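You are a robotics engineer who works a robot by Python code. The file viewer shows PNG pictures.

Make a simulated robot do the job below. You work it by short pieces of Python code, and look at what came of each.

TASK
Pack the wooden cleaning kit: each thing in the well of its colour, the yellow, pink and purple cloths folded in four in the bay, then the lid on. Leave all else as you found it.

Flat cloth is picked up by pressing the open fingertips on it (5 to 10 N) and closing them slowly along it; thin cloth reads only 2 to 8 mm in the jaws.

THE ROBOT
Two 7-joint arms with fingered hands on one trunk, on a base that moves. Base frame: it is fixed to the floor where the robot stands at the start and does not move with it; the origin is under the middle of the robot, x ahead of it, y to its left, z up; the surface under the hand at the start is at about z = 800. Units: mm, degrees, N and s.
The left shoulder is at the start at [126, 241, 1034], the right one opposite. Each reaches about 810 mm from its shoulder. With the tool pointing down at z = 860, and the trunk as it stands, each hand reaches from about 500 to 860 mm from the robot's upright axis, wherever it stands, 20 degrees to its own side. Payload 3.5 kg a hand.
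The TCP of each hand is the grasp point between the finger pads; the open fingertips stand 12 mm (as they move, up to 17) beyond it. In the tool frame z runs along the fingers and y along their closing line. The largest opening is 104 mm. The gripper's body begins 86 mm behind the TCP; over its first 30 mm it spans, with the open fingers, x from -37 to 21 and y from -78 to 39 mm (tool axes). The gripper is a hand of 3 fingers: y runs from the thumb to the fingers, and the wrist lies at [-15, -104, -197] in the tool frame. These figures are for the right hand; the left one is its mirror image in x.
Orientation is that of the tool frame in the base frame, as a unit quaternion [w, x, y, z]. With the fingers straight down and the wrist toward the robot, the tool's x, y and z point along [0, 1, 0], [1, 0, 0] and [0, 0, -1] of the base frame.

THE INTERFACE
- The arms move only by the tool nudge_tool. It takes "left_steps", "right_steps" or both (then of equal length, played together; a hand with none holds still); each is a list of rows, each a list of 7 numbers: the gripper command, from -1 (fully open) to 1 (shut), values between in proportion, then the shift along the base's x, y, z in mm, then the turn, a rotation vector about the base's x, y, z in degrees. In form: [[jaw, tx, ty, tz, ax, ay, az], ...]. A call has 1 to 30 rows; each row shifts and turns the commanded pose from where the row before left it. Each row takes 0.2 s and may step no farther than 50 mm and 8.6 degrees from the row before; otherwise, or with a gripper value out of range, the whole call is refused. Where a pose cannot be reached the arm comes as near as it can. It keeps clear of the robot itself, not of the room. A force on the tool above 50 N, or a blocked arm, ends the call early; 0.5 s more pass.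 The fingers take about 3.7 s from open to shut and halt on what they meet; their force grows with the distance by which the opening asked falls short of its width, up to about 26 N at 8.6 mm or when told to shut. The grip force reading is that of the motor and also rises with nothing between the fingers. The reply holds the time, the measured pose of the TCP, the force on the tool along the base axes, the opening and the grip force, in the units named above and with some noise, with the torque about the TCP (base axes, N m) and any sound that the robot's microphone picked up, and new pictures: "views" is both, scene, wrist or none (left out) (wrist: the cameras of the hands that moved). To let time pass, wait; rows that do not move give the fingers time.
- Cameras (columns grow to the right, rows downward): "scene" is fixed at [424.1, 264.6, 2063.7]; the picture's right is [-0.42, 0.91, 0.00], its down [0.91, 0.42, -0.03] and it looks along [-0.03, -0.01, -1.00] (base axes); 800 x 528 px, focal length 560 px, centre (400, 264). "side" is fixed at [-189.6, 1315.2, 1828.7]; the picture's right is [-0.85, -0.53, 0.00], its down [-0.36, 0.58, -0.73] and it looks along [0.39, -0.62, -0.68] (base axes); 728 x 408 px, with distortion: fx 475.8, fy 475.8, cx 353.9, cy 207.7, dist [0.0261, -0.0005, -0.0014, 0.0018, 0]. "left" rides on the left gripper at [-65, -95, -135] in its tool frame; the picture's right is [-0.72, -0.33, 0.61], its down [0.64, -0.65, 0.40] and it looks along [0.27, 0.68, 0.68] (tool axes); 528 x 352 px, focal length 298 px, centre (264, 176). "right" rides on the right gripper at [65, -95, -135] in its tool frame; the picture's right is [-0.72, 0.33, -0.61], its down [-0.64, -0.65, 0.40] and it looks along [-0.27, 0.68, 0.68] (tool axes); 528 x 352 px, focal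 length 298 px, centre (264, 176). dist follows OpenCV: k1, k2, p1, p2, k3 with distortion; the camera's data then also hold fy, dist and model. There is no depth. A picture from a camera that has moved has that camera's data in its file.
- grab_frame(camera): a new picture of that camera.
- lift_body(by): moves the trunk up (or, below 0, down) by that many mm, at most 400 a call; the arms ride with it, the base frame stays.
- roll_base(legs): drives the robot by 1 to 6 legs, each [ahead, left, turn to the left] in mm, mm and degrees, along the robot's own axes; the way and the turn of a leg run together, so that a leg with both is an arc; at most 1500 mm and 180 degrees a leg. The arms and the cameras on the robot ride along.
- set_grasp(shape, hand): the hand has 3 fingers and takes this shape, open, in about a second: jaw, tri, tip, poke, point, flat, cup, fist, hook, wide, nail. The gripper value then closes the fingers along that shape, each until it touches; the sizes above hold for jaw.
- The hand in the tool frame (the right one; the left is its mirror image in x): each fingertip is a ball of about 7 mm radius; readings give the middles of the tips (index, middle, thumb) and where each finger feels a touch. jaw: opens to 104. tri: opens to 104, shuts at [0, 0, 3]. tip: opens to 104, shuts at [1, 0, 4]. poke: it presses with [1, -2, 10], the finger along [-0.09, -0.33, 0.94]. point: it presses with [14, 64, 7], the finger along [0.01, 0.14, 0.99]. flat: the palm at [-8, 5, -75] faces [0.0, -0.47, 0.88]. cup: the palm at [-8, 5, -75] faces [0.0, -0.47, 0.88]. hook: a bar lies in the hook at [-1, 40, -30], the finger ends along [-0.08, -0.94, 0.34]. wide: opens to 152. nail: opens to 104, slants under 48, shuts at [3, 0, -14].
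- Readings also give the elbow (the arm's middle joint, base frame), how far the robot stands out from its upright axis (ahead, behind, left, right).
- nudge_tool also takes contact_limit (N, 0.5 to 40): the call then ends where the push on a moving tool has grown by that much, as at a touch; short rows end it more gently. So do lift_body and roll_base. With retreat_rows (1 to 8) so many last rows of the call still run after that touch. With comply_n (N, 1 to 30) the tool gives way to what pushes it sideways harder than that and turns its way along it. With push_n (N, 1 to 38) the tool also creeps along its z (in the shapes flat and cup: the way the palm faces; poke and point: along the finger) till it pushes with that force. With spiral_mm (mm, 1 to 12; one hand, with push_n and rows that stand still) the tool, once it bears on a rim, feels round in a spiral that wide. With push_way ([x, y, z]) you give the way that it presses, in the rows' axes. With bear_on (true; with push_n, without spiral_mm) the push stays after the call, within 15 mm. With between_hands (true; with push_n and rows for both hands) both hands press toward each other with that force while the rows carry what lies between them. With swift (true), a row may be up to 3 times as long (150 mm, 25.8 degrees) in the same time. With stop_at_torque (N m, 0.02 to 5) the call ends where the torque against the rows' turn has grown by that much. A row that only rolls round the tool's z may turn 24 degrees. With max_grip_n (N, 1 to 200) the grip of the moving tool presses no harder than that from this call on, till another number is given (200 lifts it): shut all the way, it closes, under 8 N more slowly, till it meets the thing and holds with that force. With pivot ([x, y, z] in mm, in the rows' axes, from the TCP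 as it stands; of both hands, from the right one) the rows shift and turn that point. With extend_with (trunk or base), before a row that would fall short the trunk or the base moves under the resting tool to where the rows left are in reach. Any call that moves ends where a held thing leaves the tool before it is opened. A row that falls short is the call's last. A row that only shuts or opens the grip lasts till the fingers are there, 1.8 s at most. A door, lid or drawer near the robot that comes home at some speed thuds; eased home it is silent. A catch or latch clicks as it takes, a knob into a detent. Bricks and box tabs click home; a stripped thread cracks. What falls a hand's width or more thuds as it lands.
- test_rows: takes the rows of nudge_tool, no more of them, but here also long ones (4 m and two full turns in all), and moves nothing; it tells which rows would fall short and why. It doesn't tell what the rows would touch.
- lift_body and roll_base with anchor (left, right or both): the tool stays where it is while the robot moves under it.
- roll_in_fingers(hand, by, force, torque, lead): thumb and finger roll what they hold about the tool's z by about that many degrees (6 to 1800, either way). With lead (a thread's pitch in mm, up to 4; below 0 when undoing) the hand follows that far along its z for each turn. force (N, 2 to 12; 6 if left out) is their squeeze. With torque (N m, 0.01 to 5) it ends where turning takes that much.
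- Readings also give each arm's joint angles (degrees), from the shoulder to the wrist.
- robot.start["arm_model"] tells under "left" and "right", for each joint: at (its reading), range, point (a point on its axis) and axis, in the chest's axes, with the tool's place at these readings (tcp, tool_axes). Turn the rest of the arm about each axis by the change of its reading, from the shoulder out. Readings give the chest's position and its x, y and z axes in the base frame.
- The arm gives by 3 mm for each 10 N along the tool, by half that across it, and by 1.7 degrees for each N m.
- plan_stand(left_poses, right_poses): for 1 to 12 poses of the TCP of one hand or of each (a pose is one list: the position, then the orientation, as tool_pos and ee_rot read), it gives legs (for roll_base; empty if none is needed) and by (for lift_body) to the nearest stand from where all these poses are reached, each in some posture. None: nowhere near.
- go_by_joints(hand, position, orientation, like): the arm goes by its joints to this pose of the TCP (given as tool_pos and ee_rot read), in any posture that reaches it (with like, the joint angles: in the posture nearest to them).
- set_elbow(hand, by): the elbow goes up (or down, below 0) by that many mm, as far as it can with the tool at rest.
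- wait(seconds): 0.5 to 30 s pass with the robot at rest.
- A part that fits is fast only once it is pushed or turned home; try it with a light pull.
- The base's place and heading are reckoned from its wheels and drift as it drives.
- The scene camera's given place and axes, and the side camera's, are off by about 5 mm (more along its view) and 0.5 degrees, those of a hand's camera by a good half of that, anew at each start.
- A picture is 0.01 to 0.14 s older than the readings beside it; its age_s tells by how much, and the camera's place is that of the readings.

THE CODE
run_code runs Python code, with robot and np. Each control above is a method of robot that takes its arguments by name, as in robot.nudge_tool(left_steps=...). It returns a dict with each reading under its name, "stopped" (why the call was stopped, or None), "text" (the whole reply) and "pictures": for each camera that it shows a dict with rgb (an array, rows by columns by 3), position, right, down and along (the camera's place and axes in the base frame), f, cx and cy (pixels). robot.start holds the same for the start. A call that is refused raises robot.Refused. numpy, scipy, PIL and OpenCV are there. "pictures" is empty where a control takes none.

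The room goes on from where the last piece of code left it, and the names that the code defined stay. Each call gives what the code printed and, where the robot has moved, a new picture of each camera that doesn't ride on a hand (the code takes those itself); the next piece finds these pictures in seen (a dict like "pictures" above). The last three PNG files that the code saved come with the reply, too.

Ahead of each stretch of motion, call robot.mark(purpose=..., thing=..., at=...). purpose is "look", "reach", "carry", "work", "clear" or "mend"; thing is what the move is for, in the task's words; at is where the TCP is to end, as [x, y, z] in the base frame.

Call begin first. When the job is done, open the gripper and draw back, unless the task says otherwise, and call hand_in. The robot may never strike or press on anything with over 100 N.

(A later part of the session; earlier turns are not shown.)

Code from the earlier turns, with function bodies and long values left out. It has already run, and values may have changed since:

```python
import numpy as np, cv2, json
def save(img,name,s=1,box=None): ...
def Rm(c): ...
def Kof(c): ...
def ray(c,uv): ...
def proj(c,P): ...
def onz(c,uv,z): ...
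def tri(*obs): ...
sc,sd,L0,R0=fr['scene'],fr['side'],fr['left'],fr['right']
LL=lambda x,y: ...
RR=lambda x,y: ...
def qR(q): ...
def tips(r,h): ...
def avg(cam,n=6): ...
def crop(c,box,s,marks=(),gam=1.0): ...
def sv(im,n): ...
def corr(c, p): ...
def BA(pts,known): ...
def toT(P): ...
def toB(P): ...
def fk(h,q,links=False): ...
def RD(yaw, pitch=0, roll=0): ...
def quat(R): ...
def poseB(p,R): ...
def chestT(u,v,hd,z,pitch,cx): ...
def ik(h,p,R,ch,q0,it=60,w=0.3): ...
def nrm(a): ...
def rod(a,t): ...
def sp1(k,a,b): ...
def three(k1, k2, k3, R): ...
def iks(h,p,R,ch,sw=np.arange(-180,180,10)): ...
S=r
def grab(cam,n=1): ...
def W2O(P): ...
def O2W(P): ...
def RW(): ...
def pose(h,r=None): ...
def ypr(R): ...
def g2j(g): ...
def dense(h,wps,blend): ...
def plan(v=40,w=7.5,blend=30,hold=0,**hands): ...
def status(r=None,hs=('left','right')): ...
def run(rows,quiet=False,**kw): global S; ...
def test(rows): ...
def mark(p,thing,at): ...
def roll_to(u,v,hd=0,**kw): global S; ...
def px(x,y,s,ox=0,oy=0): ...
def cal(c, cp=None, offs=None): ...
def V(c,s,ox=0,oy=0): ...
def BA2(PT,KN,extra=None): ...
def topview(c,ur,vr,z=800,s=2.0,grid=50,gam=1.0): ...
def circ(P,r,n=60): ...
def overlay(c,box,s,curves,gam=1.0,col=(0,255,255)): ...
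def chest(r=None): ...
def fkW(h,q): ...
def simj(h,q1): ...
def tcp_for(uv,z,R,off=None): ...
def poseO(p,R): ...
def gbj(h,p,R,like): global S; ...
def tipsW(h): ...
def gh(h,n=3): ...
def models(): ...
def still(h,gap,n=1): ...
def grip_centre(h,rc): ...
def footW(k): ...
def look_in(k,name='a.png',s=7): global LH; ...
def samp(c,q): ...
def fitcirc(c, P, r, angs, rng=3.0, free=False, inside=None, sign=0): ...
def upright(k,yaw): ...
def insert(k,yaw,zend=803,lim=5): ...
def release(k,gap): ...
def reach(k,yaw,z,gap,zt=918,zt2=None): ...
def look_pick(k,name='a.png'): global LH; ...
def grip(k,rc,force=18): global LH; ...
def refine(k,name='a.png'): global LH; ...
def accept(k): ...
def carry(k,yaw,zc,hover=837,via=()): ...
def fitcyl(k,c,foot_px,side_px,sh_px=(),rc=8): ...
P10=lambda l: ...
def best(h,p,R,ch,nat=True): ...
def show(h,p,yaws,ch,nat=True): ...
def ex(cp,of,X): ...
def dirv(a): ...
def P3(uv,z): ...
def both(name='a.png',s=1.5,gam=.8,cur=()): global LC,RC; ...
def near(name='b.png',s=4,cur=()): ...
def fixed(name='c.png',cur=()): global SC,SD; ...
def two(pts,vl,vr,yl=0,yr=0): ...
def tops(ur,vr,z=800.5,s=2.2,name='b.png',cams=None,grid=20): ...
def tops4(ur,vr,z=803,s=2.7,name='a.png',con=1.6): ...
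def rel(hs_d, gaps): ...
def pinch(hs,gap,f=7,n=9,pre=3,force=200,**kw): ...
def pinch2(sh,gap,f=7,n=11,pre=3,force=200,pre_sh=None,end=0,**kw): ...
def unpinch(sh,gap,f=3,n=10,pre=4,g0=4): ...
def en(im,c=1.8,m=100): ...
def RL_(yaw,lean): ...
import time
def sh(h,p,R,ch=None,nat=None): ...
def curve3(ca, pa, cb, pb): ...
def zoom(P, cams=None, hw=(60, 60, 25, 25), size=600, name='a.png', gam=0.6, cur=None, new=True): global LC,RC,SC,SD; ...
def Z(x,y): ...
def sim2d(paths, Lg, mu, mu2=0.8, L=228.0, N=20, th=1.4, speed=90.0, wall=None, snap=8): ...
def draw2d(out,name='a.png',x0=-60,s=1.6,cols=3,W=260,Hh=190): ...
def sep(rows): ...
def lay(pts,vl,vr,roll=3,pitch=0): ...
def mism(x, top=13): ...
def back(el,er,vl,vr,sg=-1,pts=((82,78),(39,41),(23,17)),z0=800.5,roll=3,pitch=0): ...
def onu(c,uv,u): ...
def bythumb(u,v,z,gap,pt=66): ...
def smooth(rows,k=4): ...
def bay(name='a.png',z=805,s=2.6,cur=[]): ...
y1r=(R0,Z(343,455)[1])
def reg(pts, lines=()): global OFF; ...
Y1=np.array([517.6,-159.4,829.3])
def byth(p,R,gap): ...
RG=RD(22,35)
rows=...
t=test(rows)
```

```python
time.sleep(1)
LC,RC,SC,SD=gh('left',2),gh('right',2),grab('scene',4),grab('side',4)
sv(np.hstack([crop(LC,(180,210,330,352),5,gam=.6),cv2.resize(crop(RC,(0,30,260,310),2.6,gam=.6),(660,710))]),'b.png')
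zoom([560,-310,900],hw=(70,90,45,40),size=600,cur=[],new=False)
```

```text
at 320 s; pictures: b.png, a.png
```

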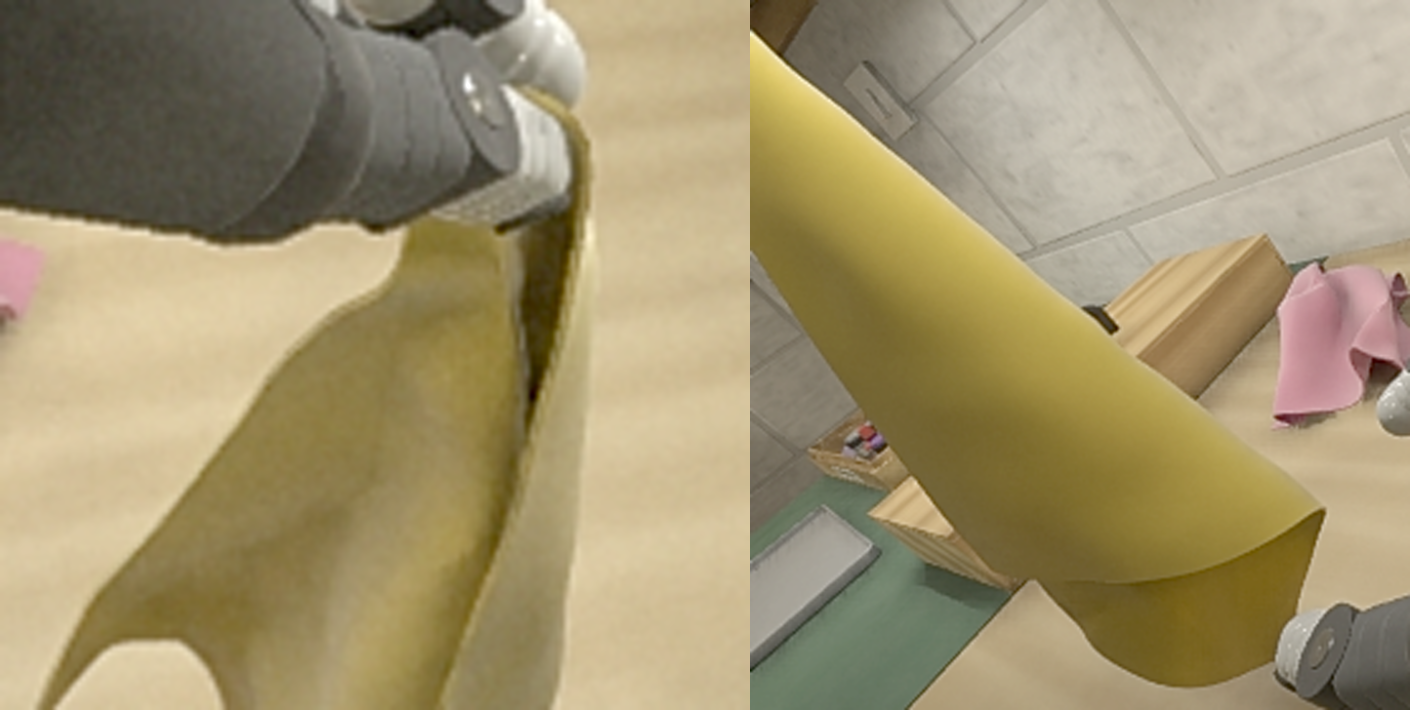

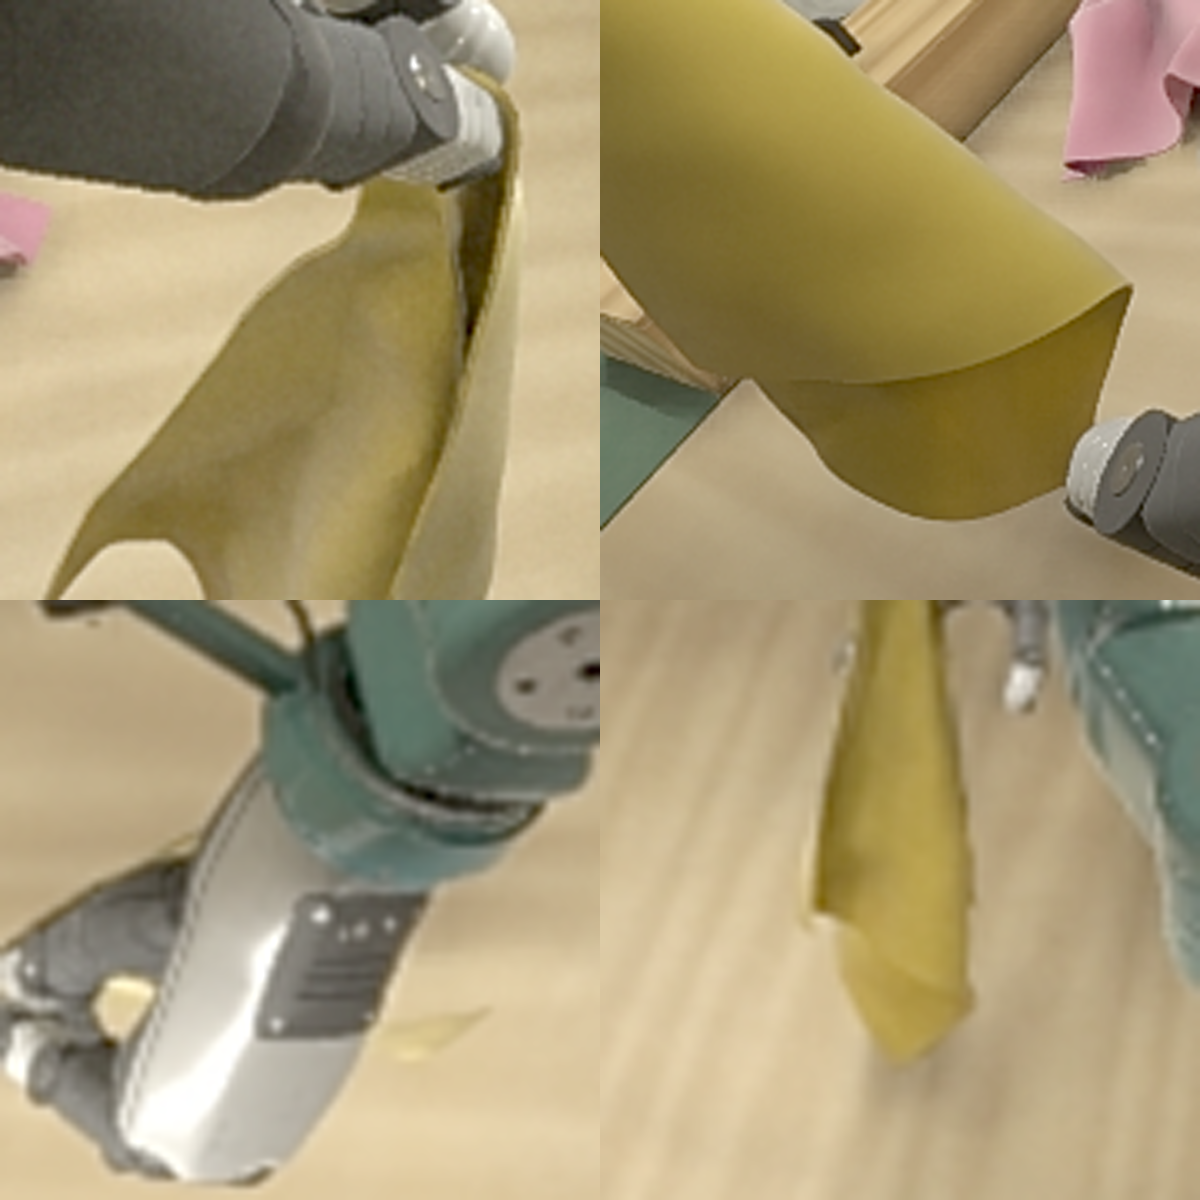

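```python
for q in[(690,365),(728,388)]: print(tri(Z(*q),Z(973,903)))
print('other',tri(Z(490,1010),Z(812,925)),'bottom',tri(Z(900,1062),Z(940,520)))
cr=Z(700,0)[0]
for q in[(700,372),(780,380),(880,383),(980,358),(1060,322),(1128,287)]: print(q,onz(cr,[Z(*q)[1]],915).round(),onz(cr,[Z(*q)[1]],900).round())
RC=gh('right',4);sv(crop(RC,(60,200,200,310),8,gam=.5),'b.png')
for y in(-110,-130,-150):
    for r in(0,-20): sh('left',[450,-330,1165],RD(y,0,r),nat=True)
```

```text
(array([ 519.2, -278.8,  922.1]), [array([ 2.4, -3.5]), array([0.9, 0.3])])
(array([ 519.7, -291.6,  914.5]), [array([ 2.7, -4.2]), array([1.1, 0.3])])
other (array([ 594.3, -244.1,  925.8]), [array([0.2, 1.6]), array([0.9, 0. ])]) bottom (array([ 543.1, -281.4,  824.3]), [array([3.9, 1. ]), array([  7.1, -13.5])])
(700, 372) [ 517. -272.  915.] [ 522. -233.  900.]
(780, 380) [ 521. -317.  915.] [ 527. -284.  900.]
(880, 383) [ 528. -360.  915.] [ 534. -333.  900.]
(980, 358) [ 539. -389.  915.] [ 547. -365.  900.]
(1060, 322) [ 552. -407.  915.] [ 561. -385.  900.]
(1128, 287) [ 563. -420.  915.] [ 574. -400.  900.]
   left [ 450 -330 1165] [-110.   -0.    0.] 39 80 [96.0, 21.0, -72.0, 101.0, 112.0, -75.0, -28.0] [432.0, 20.0, 1273.0]
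   left [ 450 -330 1165] [-110.   -0.  -20.] 31 90 [102.0, 14.0, -83.0, 83.0, 133.0, -81.0, -34.0] [437.0, -14.0, 1299.0]
   left [ 450 -330 1165] [-130.   -0.    0.] 35 90 [103.0, 17.0, -82.0, 91.0, 128.0, -78.0, -55.0] [434.0, -2.0, 1308.0]
   left [ 450 -330 1165] [-130.   -0.  -20.] 20 100 [107.0, 5.0, -92.0, 70.0, 143.0, -92.0, -56.0] [437.0, -63.0, 1324.0]
   left [ 450 -330 1165] [-150.   -0.    0.] 23 90 [103.0, 10.0, -82.0, 81.0, 132.0, -91.0, -74.0] [439.0, -39.0, 1308.0]
   left [ 450 -330 1165] [-150.   -0.  -20.] 11 110 [111.0, -5.0, -100.0, 59.0, 148.0, -104.0, -76.0] [428.0, -114.0, 1340.0]
at 321 s; pictures: b.png
```

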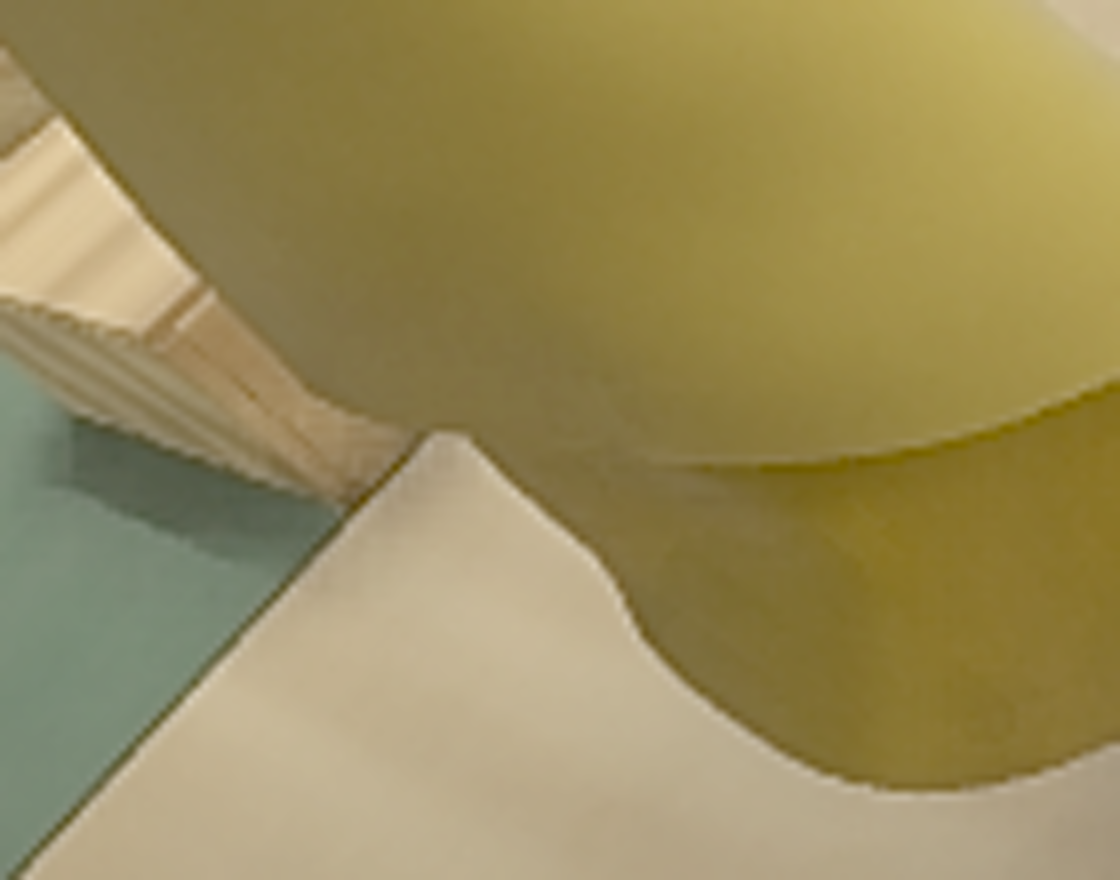

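```python
rows=smooth(plan(left=[([505,-320,1160],RD(-60,0,-25)),([440,-350,1165],RD(-130,0,-3))],right=[([555,-455,945],RD(28,0,74),44),([555,-425,958],RD(46,0,78),44)],v=20,w=8,blend=30,hold=1))
t=test(rows);print(len(rows['left_steps']),t)
if 'short' not in t:
    mark('work','yellow cloth',[440,-350,1165]);run(rows)
time.sleep(1.5)
zoom([489,-324,947],hw=(90,110,45,35),size=600)
```

```text
23 every row is in reach
left fingertips at the last pose, as now bent (base frame): [[542.0, -117.0, 1161.0], [561.0, -122.0, 1159.0], [553.0, -111.0, 1161.0]]
right fingertips at the last pose, as now bent (base frame): [[691.0, -100.0, 963.0], [694.0, -101.0, 946.0], [673.0, -163.0, 957.0]]
left [ 440.5 -350.  1164.9] ypr [-130.4   -0.    -3.4] gap 0.0 grip 17.9 F [ 0.7 -0.2  0. ] q [91, 8, -65, 87, 115, -92, -45] el [ 443.  -45. 1251.]
right [ 554.6 -425.2  957.4] ypr [46.2 -0.2 77.9] gap 43.9 grip 0.1 F [ 1.6 -1.2 -0.6] q [51, 24, -44, 40, 127, -90, -24] el [ 361. -643. 1080.]
  t 325.3 stopped: None ["left joints allow a turn about the tool's z of: [90.0, -230.0]", "right joints allow a turn about the tool's z of: [110.0, -10.0]"]
at 327 s; pictures: scene, side, a.png
```

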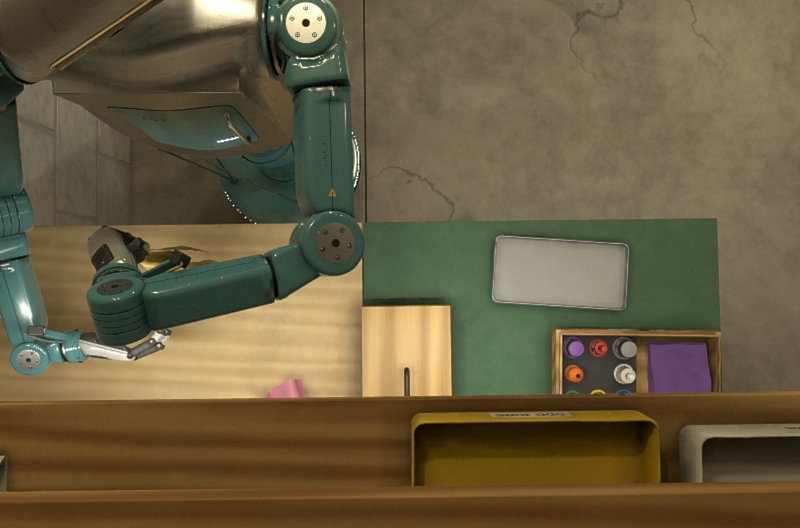

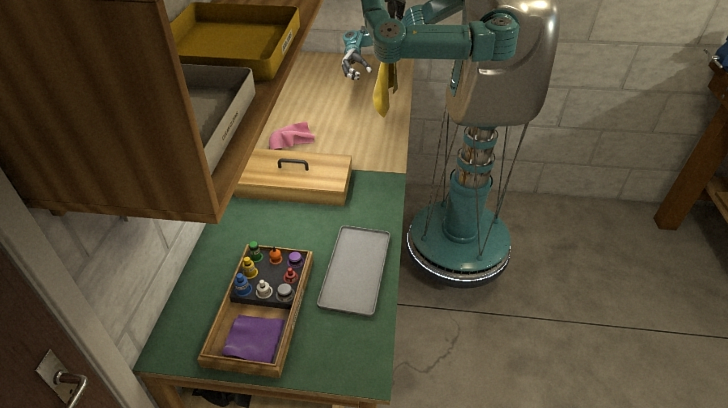

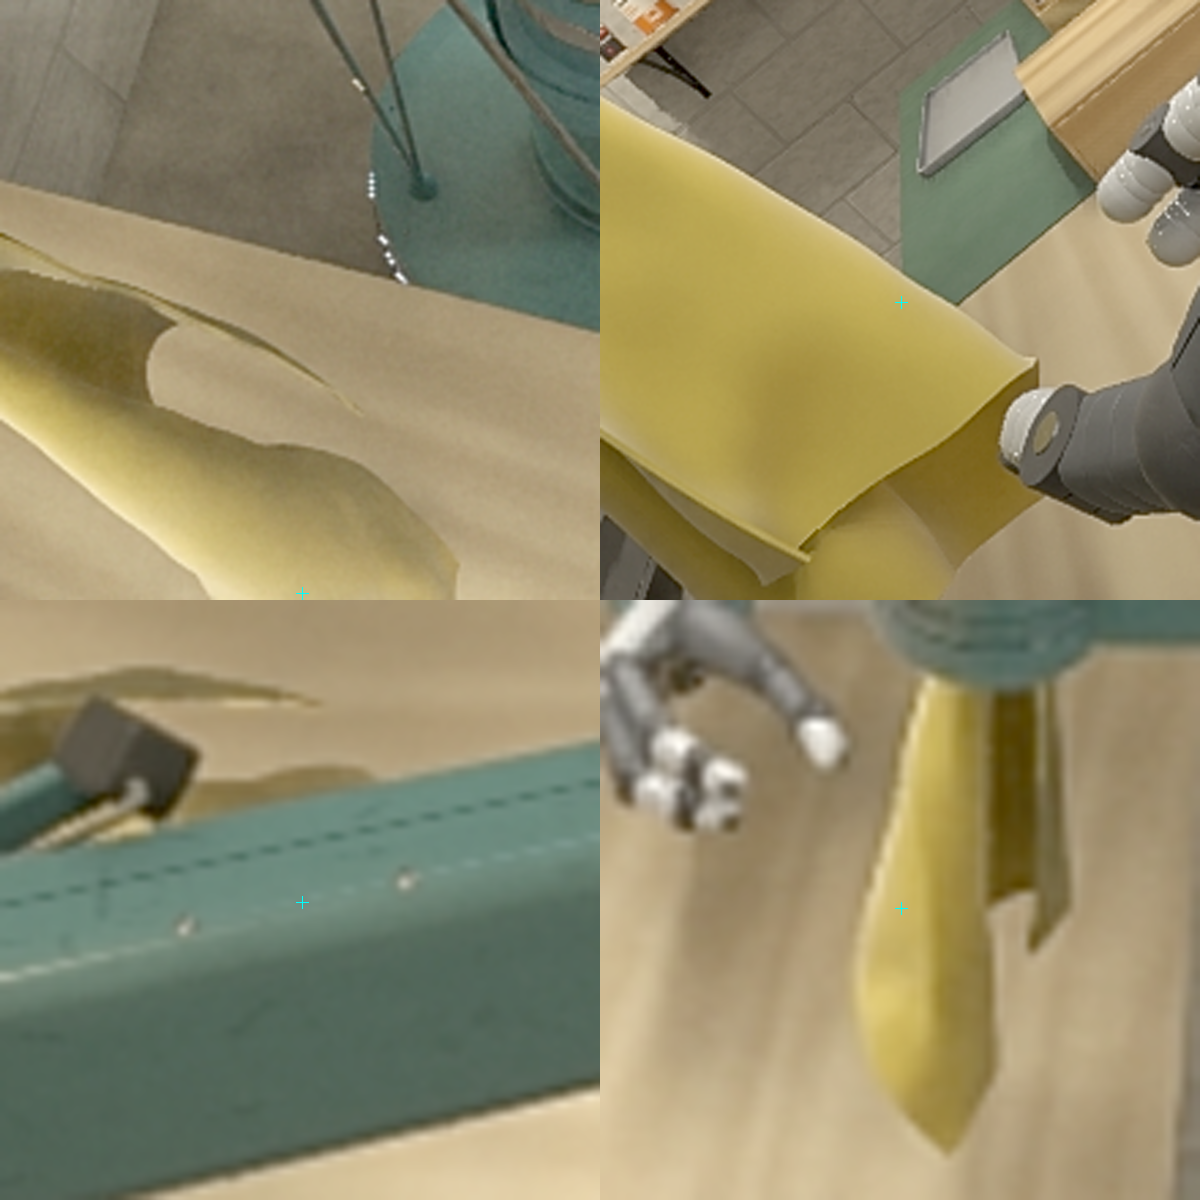

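```python
print('near wing corner',tri(Z(362,413),Z(320,705),Z(1032,950)))
cA=tri(Z(362,413),Z(320,705),Z(1032,950))[0]
sv(np.hstack([overlay(LC,(230,130,528,352),3,[cA],gam=.6),cv2.resize(overlay(RC,(0,80,300,352),2.5,[cA],gam=.6),(735,666))]),'b.png')
```

```text
near wing corner (array([ 430.9, -323.2,  931.4]), [array([-0.4, -1.2]), array([0.4, 0.9]), array([ 0.2, -0. ])])
at 327 s; pictures: b.png
```

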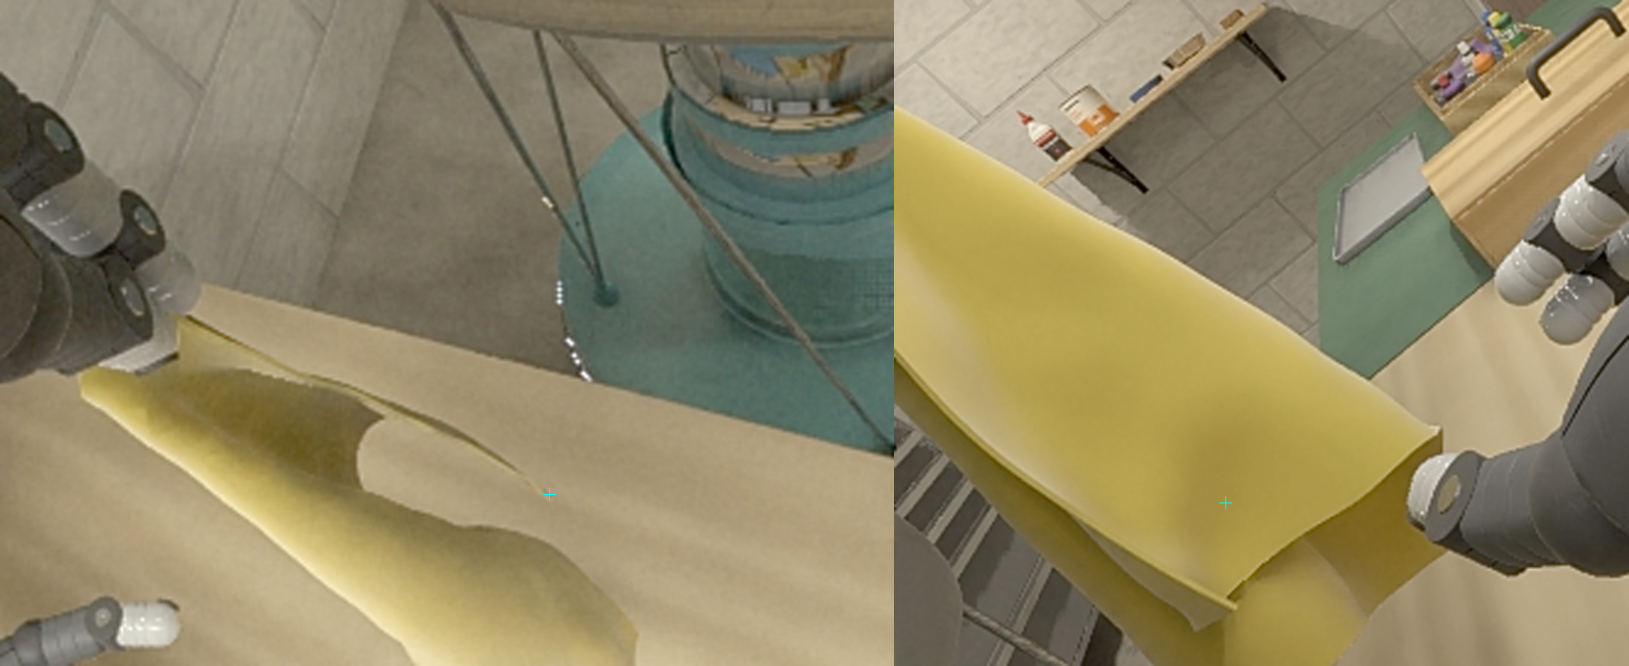

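```python
for y in(20,35,50): sh('left',[570,-250,1160],RD(y,0,-3),nat=True)
for y in(-50,-35,-20): sh('right',[555,-290,930],RD(y,0,80))
rows=smooth(plan(left=[([520,-285,1165],RD(-55,0,-3)),([575,-255,1160],RD(35,0,-3))],right=[([540,-440,950],RD(10,0,78),44),([505,-375,940],RD(-30,0,80),44)],v=20,w=8.2,blend=30,hold=1))
t=test(rows);print(len(rows['left_steps']),t)
```

```text
left [ 570 -250 1160] [20. -0. -3.] 31 120 [126.0, 18.0, -107.0, 107.0, 80.0, -84.0, 109.0] [397.0, 5.0, 1409.0]
   left [ 570 -250 1160] [35. -0. -3.] 21 120 [125.0, 13.0, -105.0, 102.0, 83.0, -93.0, 121.0] [405.0, -21.0, 1404.0]
   left [ 570 -250 1160] [50. -0. -3.] 13 120 [123.0, 8.0, -105.0, 94.0, 88.0, -101.0, 131.0] [411.0, -47.0, 1398.0]
   right [ 555 -290  930] [-50.  -0.  80.] 39 40 [24.0, 16.0, -74.0, 99.0, 121.0, 70.0, -7.0] [246.0, -599.0, 983.0]
   right [ 555 -290  930] [-35.  -0.  80.] 41 40 [19.0, 23.0, -64.0, 102.0, 122.0, 46.0, -11.0] [222.0, -634.0, 985.0]
   right [ 555 -290  930] [-20.  -0.  80.] 38 50 [22.0, 29.0, -62.0, 101.0, 125.0, 26.0, -9.0] [235.0, -667.0, 1002.0]
26 every row is in reach
left fingertips at the last pose, as now bent (base frame): [[636.0, 27.0, 1157.0], [621.0, 39.0, 1155.0], [625.0, 28.0, 1157.0]]
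right fingertips at the last pose, as now bent (base frame): [[649.0, -106.0, 945.0], [648.0, -109.0, 929.0], [590.0, -105.0, 940.0]]
at 329 s; pictures: scene, side
```

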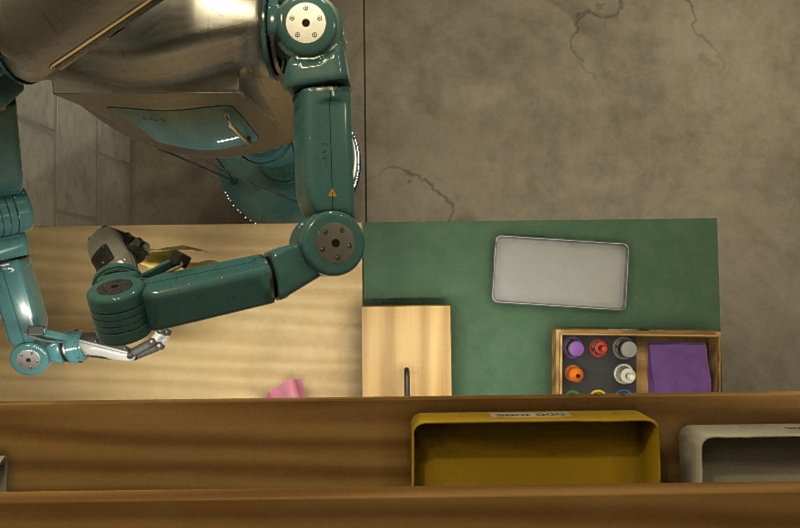

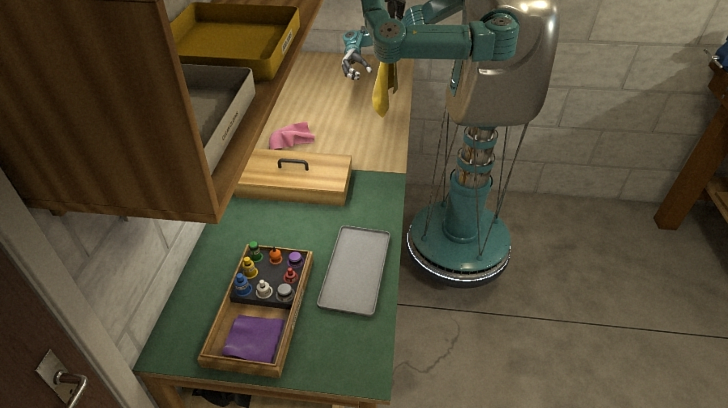

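```python
rows=smooth(plan(left=[([520,-285,1162],RD(-50,0,-3)),([575,-255,1157],RD(40,0,-3))],right=[([545,-440,955],RD(15,0,72),44),([520,-370,950],RD(-18,0,66),44)],v=20,w=8.2,blend=30,hold=1))
t=test(rows);print(len(rows['left_steps']),t)
if 'short' not in t:
    mark('mend','yellow cloth corner',[520,-370,950]);run(rows)
time.sleep(1.5)
zoom([575,-283,925],hw=(90,110,45,35),size=600)
```

```text
26 every row is in reach
left fingertips at the last pose, as now bent (base frame): [[636.0, 28.0, 1153.0], [620.0, 38.0, 1151.0], [625.0, 27.0, 1154.0]]
right fingertips at the last pose, as now bent (base frame): [[658.0, -88.0, 954.0], [659.0, -95.0, 939.0], [600.0, -100.0, 949.0]]
left [ 575.  -254.6 1157.4] ypr [40.1 -0.  -3.3] gap 0.0 grip 18.3 F [ 0.5 -0.  -0.1] q [118, 12, -98, 98, 79, -102, 123] el [ 420.  -29. 1373.]
right [ 520.2 -369.8  950.3] ypr [-18.1   0.1  66.1] gap 43.9 grip 0.1 F [ 3.6 -1.   0.9] q [59, 52, -104, 122, 142, 46, -4] el [ 305. -762. 1134.]
  t 334.2 stopped: None ["left joints allow a turn about the tool's z of: [200.0, -90.0]", "right joints allow a turn about the tool's z of: [20.0, -260.0]"]
at 335 s; pictures: scene, side, a.png
```

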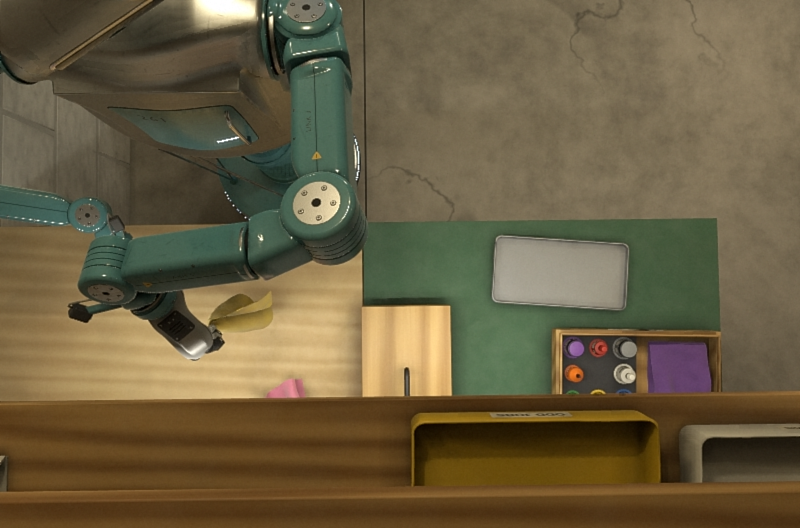

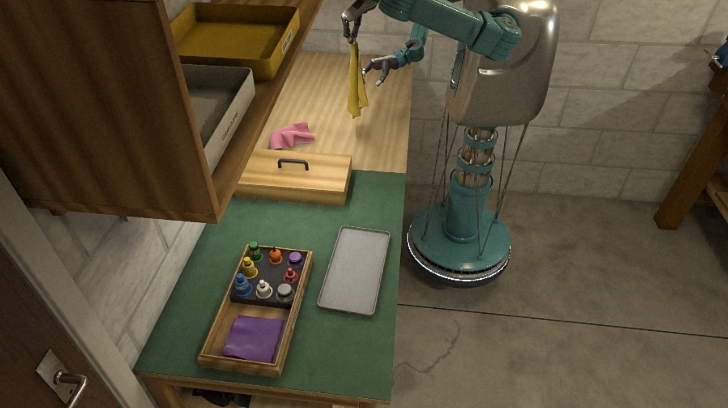

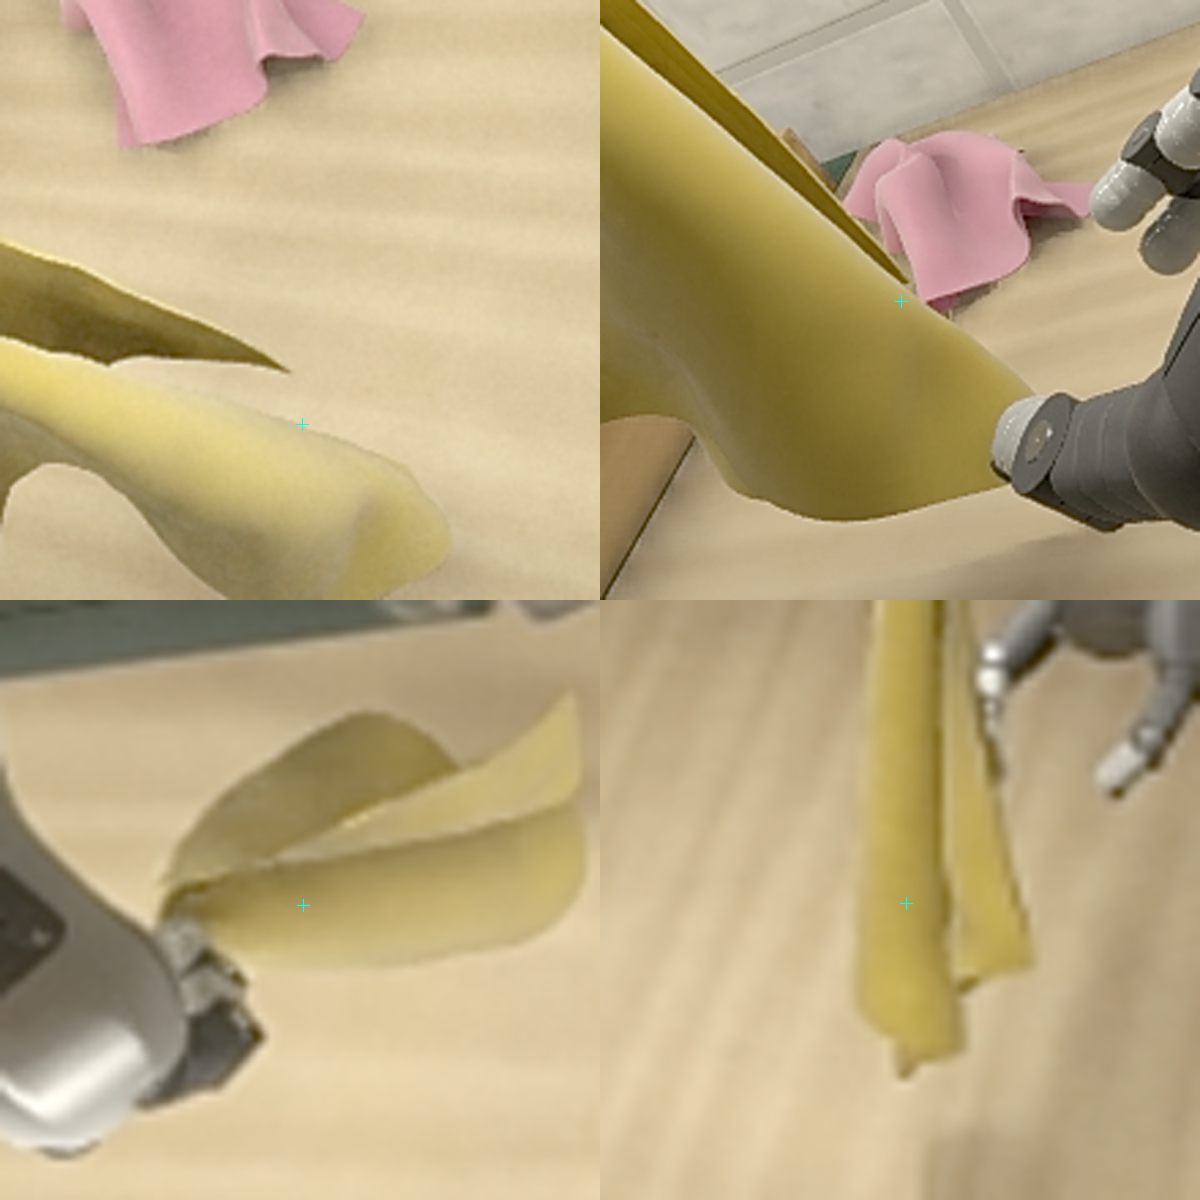

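```python
c3,e=tri(Z(291,373),Z(910,284));print(c3,e)
print('upper',curve3(Z(700,0)[0],[Z(*q)[1] for q in[(870,230),(800,160),(720,80)]],Z(0,0)[0],[Z(*q)[1] for q in[(291,373),(200,325),(80,267),(0,243)]]))
cl=Z(0,0)[0]
for q in[(245,363),(200,358),(140,356),(110,362)]: print(q,[onz(cl,[Z(*q)[1]],z).round(1).tolist() for z in(c3[2],c3[2]-12)])
print('body',[onz(cl,[Z(*q)[1]],925).round().tolist() for q in[(150,375),(220,400),(280,422)]])
for q in [(760,165),(820,215),(880,265)]: print(q,[onz(Z(700,0)[0],[Z(*q)[1]],z).round().tolist() for z in(935,955,975)])
```

```text
[ 591.2 -276.9  918.5] [array([-0.4,  0.2]), array([ 0.5, -0.3])]
upper [([589.1, -279.4, 944.6], np.float64(0.07)), ([588.4, -276.4, 975.5], np.float64(0.06)), ([587.4, -273.9, 1006.5], np.float64(0.05))]
(245, 363) [[592.5, -262.6, 918.5], [594.3, -259.4, 906.5]]
(200, 358) [[591.8, -247.4, 918.5], [593.6, -243.8, 906.5]]
(140, 356) [[589.2, -226.1, 918.5], [590.9, -221.8, 906.5]]
(110, 362) [[585.3, -215.2, 918.5], [586.9, -210.5, 906.5]]
body [[582.0, -233.0, 925.0], [578.0, -257.0, 925.0], [575.0, -276.0, 925.0]]
(760, 165) [[688.0, -174.0, 935.0], [642.0, -215.0, 955.0], [596.0, -257.0, 975.0]]
(820, 215) [[626.0, -236.0, 935.0], [590.0, -267.0, 955.0], [554.0, -299.0, 975.0]]
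(880, 265) [[583.0, -279.0, 935.0], [554.0, -304.0, 955.0], [525.0, -328.0, 975.0]]
at 335 s; pictures: none, as the robot has not moved
```

```python
RG=RD(8,0,85)
rows=plan(right=[byth([560,-345,940],RD(0,0,80),30),byth([586,-303,933],RG,30)],v=[20,12],blend=15,hold=2)
t=test(rows);print(len(rows['right_steps']),t)
if 'short' not in t:
    mark('reach','yellow cloth corner',[592,-262,931]);run(rows)
zoom(c3,hw=(70,70,30,25),size=500)
```

```text
11 every row is in reach
right fingertips at the last pose, as now bent (base frame): [[702.0, 21.0, 939.0], [703.0, 20.0, 922.0], [654.0, -13.0, 933.0]]
right [ 609.4 -302.8  933.3] ypr [ 8.  -0.1 84.8] gap 31.0 grip 0.1 F [ 3.8 -1.4  0.5] q [65, 28, -108, 69, 56, 35, 100] el [ 377. -662. 1116.]
  t 337.6 stopped: None ['left_mean force: [0.52, 0.34, 0.22]', 'right_mean force: [4.11, 0.24, 0.18]', "right joints allow a turn about the tool's z of: [50.0, -40.0]"]
at 338 s; pictures: scene, side, a.png
```

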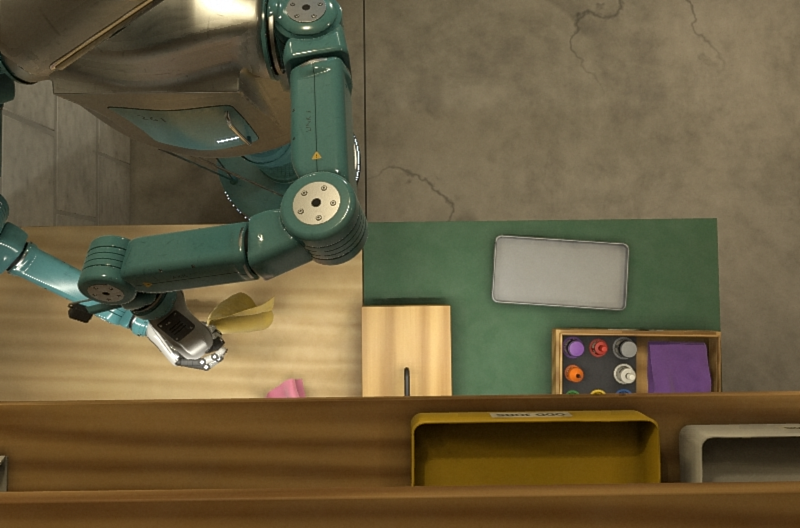

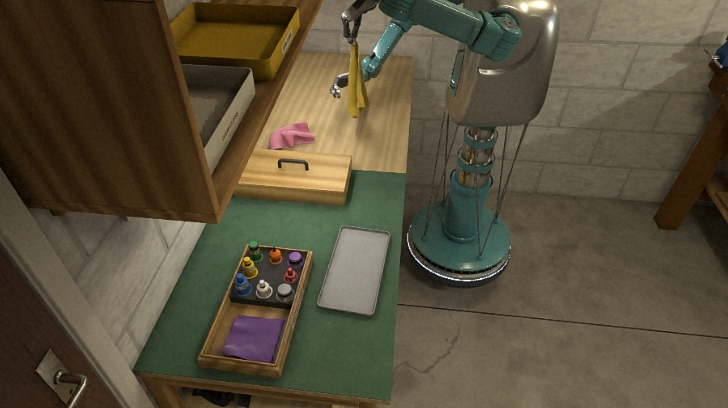

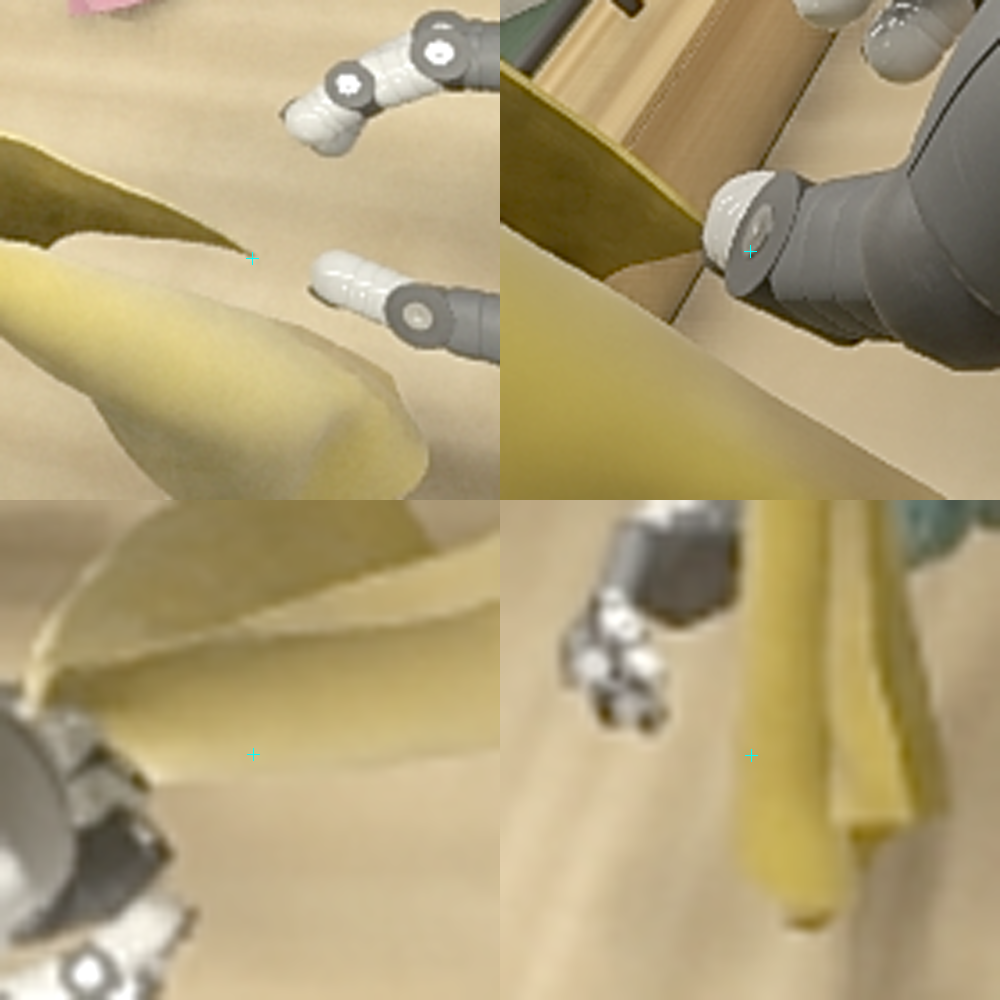

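```python
rows=plan(right=[byth([580,-288,931.5],RG,30),byth([582,-258.5,930.5],RG,24),byth([584.5,-258.5,930.5],RG,8)],v=[9,9,3],blend=5)
rows['right_steps']+=[[1.,0,0,0,0,0,0]]*2
mark('reach','yellow cloth corner',[592,-261,931]);run(rows,max_grip_n=18);print(S['right_fingertips'])
zoom(c3,hw=(70,70,30,25),size=450,cur=[])
def spread():
    return plan(left=[([600,-270,1135],RD(25,0,-15)),([645,-305,1090],RD(10,0,-30)),([685,-338,1052],RD(0,0,-40))],right=[([615,-350,965],RD(8,0,58)),([650,-465,1015],RD(4,0,27)),([685,-540,1052],RD(0,0,0))],v=[20,22,16],w=6.5,blend=25,hold=1)
rows=smooth(spread());print(len(rows['left_steps']),test(rows),sep(rows))
```

```text
right [ 597.2 -259.8  931.5] ypr [ 7.9 -0.  85.3] gap 0.0 grip 17.8 F [ 3.9 -1.3  0.7] q [62, 25, -104, 70, 58, 31, 94] el [ 376. -642. 1099.]
  t 340.9 stopped: None ['left_mean force: [0.63, 0.43, -0.98]', 'right_mean force: [3.98, 0.62, 0.56]', "right joints allow a turn about the tool's z of: [60.0, -40.0]"]
[[6.5, 1.2, 4.0], [-10.7, 2.6, 4.4], [-1.8, -7.4, 3.2]]
22 every row is in reach
left fingertips at the last pose, as now bent (base frame): [[770.0, -3.0, 1054.0], [764.0, 10.0, 1041.0], [762.0, 2.0, 1049.0]]
right fingertips at the last pose, as now bent (base frame): [[852.0, -171.0, 1047.0], [861.0, -186.0, 1047.0], [849.0, -182.0, 1048.0]] [225. 221. 215. 207. 199. 192. 185. 179. 175. 172. 171. 172. 175. 178. 181. 185. 190. 195. 199. 201. 202. 202.]
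at 342 s; pictures: scene, side, a.png
```

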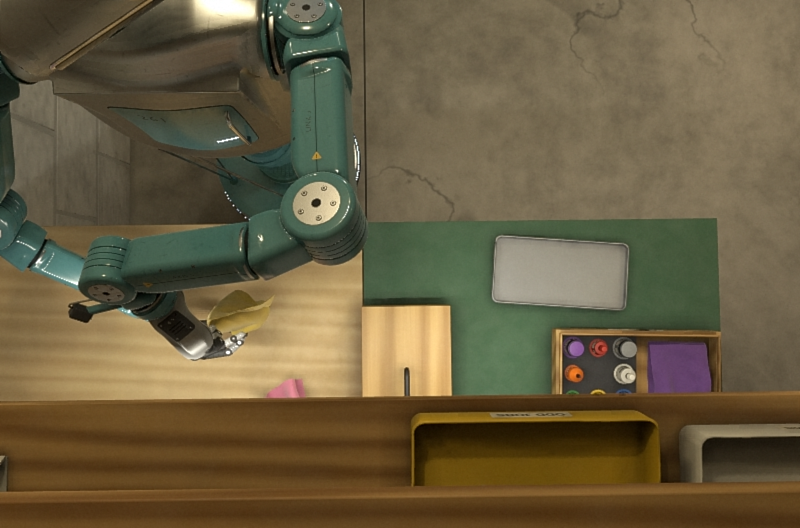

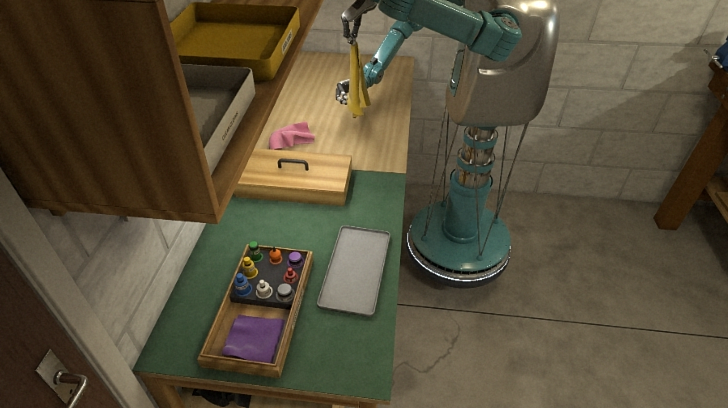

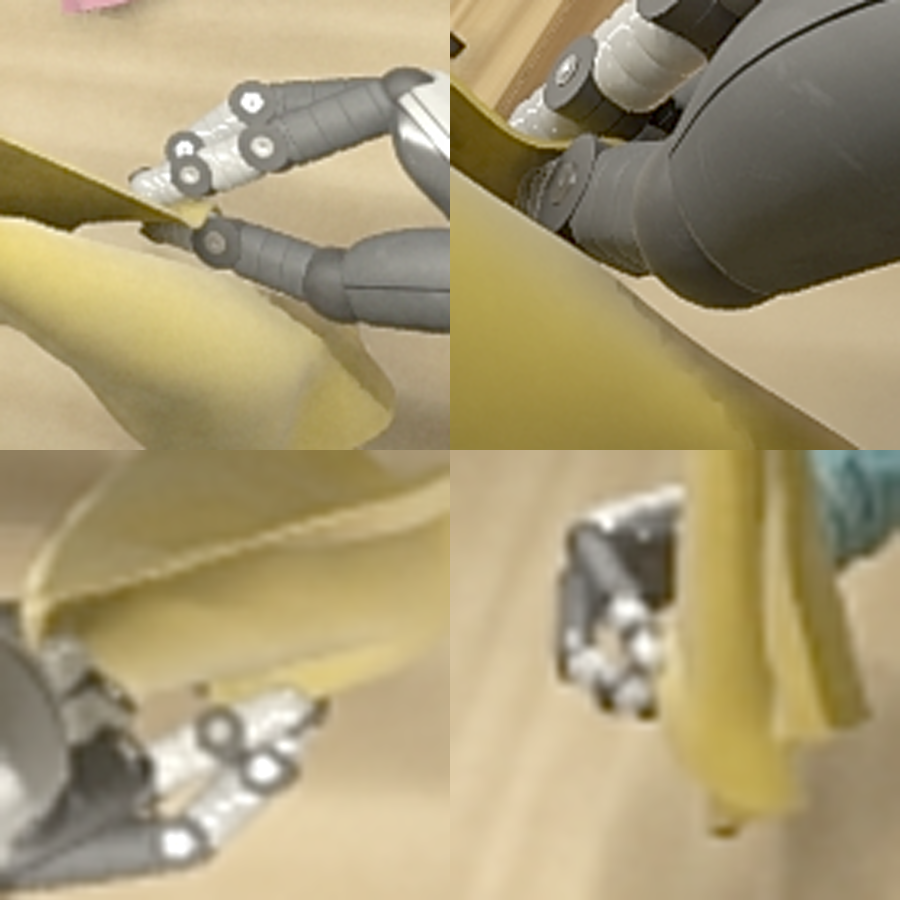

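```python
rows=smooth(plan(left=[([600,-268,1137],RD(25,0,-15)),([645,-300,1092],RD(10,0,-30)),([685,-333,1055],RD(0,0,-40))],right=[([615,-355,960],RD(8,0,58)),([650,-475,1012],RD(4,0,27)),([685,-546,1055],RD(0,0,0))],v=[20,22,16],w=6.5,blend=25,hold=1))
t=test(rows);print(len(rows['left_steps']),t,sep(rows))
if 'short' not in t:
    mark('work','yellow cloth',[685,-333,1055]);run(rows)
time.sleep(1);both();fixed()
```

```text
23 every row is in reach
left fingertips at the last pose, as now bent (base frame): [[768.0, 2.0, 1057.0], [762.0, 14.0, 1044.0], [760.0, 7.0, 1052.0]]
right fingertips at the last pose, as now bent (base frame): [[855.0, -176.0, 1050.0], [864.0, -191.0, 1050.0], [852.0, -187.0, 1051.0]] [225. 222. 217. 211. 205. 200. 195. 191. 187. 185. 184. 185. 187. 190. 193. 195. 199. 203. 207. 211. 213. 213. 213.]
left [ 684.8 -332.8 1055.3] ypr [  0.1  -0.1 -39.8] gap 0.0 grip 17.7 F [ 1.1 -0.4  1.6] q [93, 24, -99, 86, 57, -34, 95] el [ 428.   34. 1246.]
right [ 684.8 -545.8 1054.7] ypr [-0.1 -0.3 -0.2] gap 0.0 grip 18.0 F [-0.4  0.5  0.5] q [117, 42, -124, 93, 72, -48, 62] el [ 371. -724. 1338.]
  t 346.9 stopped: None ["left joints allow a turn about the tool's z of: [90.0, -90.0]", "right joints allow a turn about the tool's z of: [110.0, -90.0]"]
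at 348 s; pictures: scene, side, a.png, c.png
```

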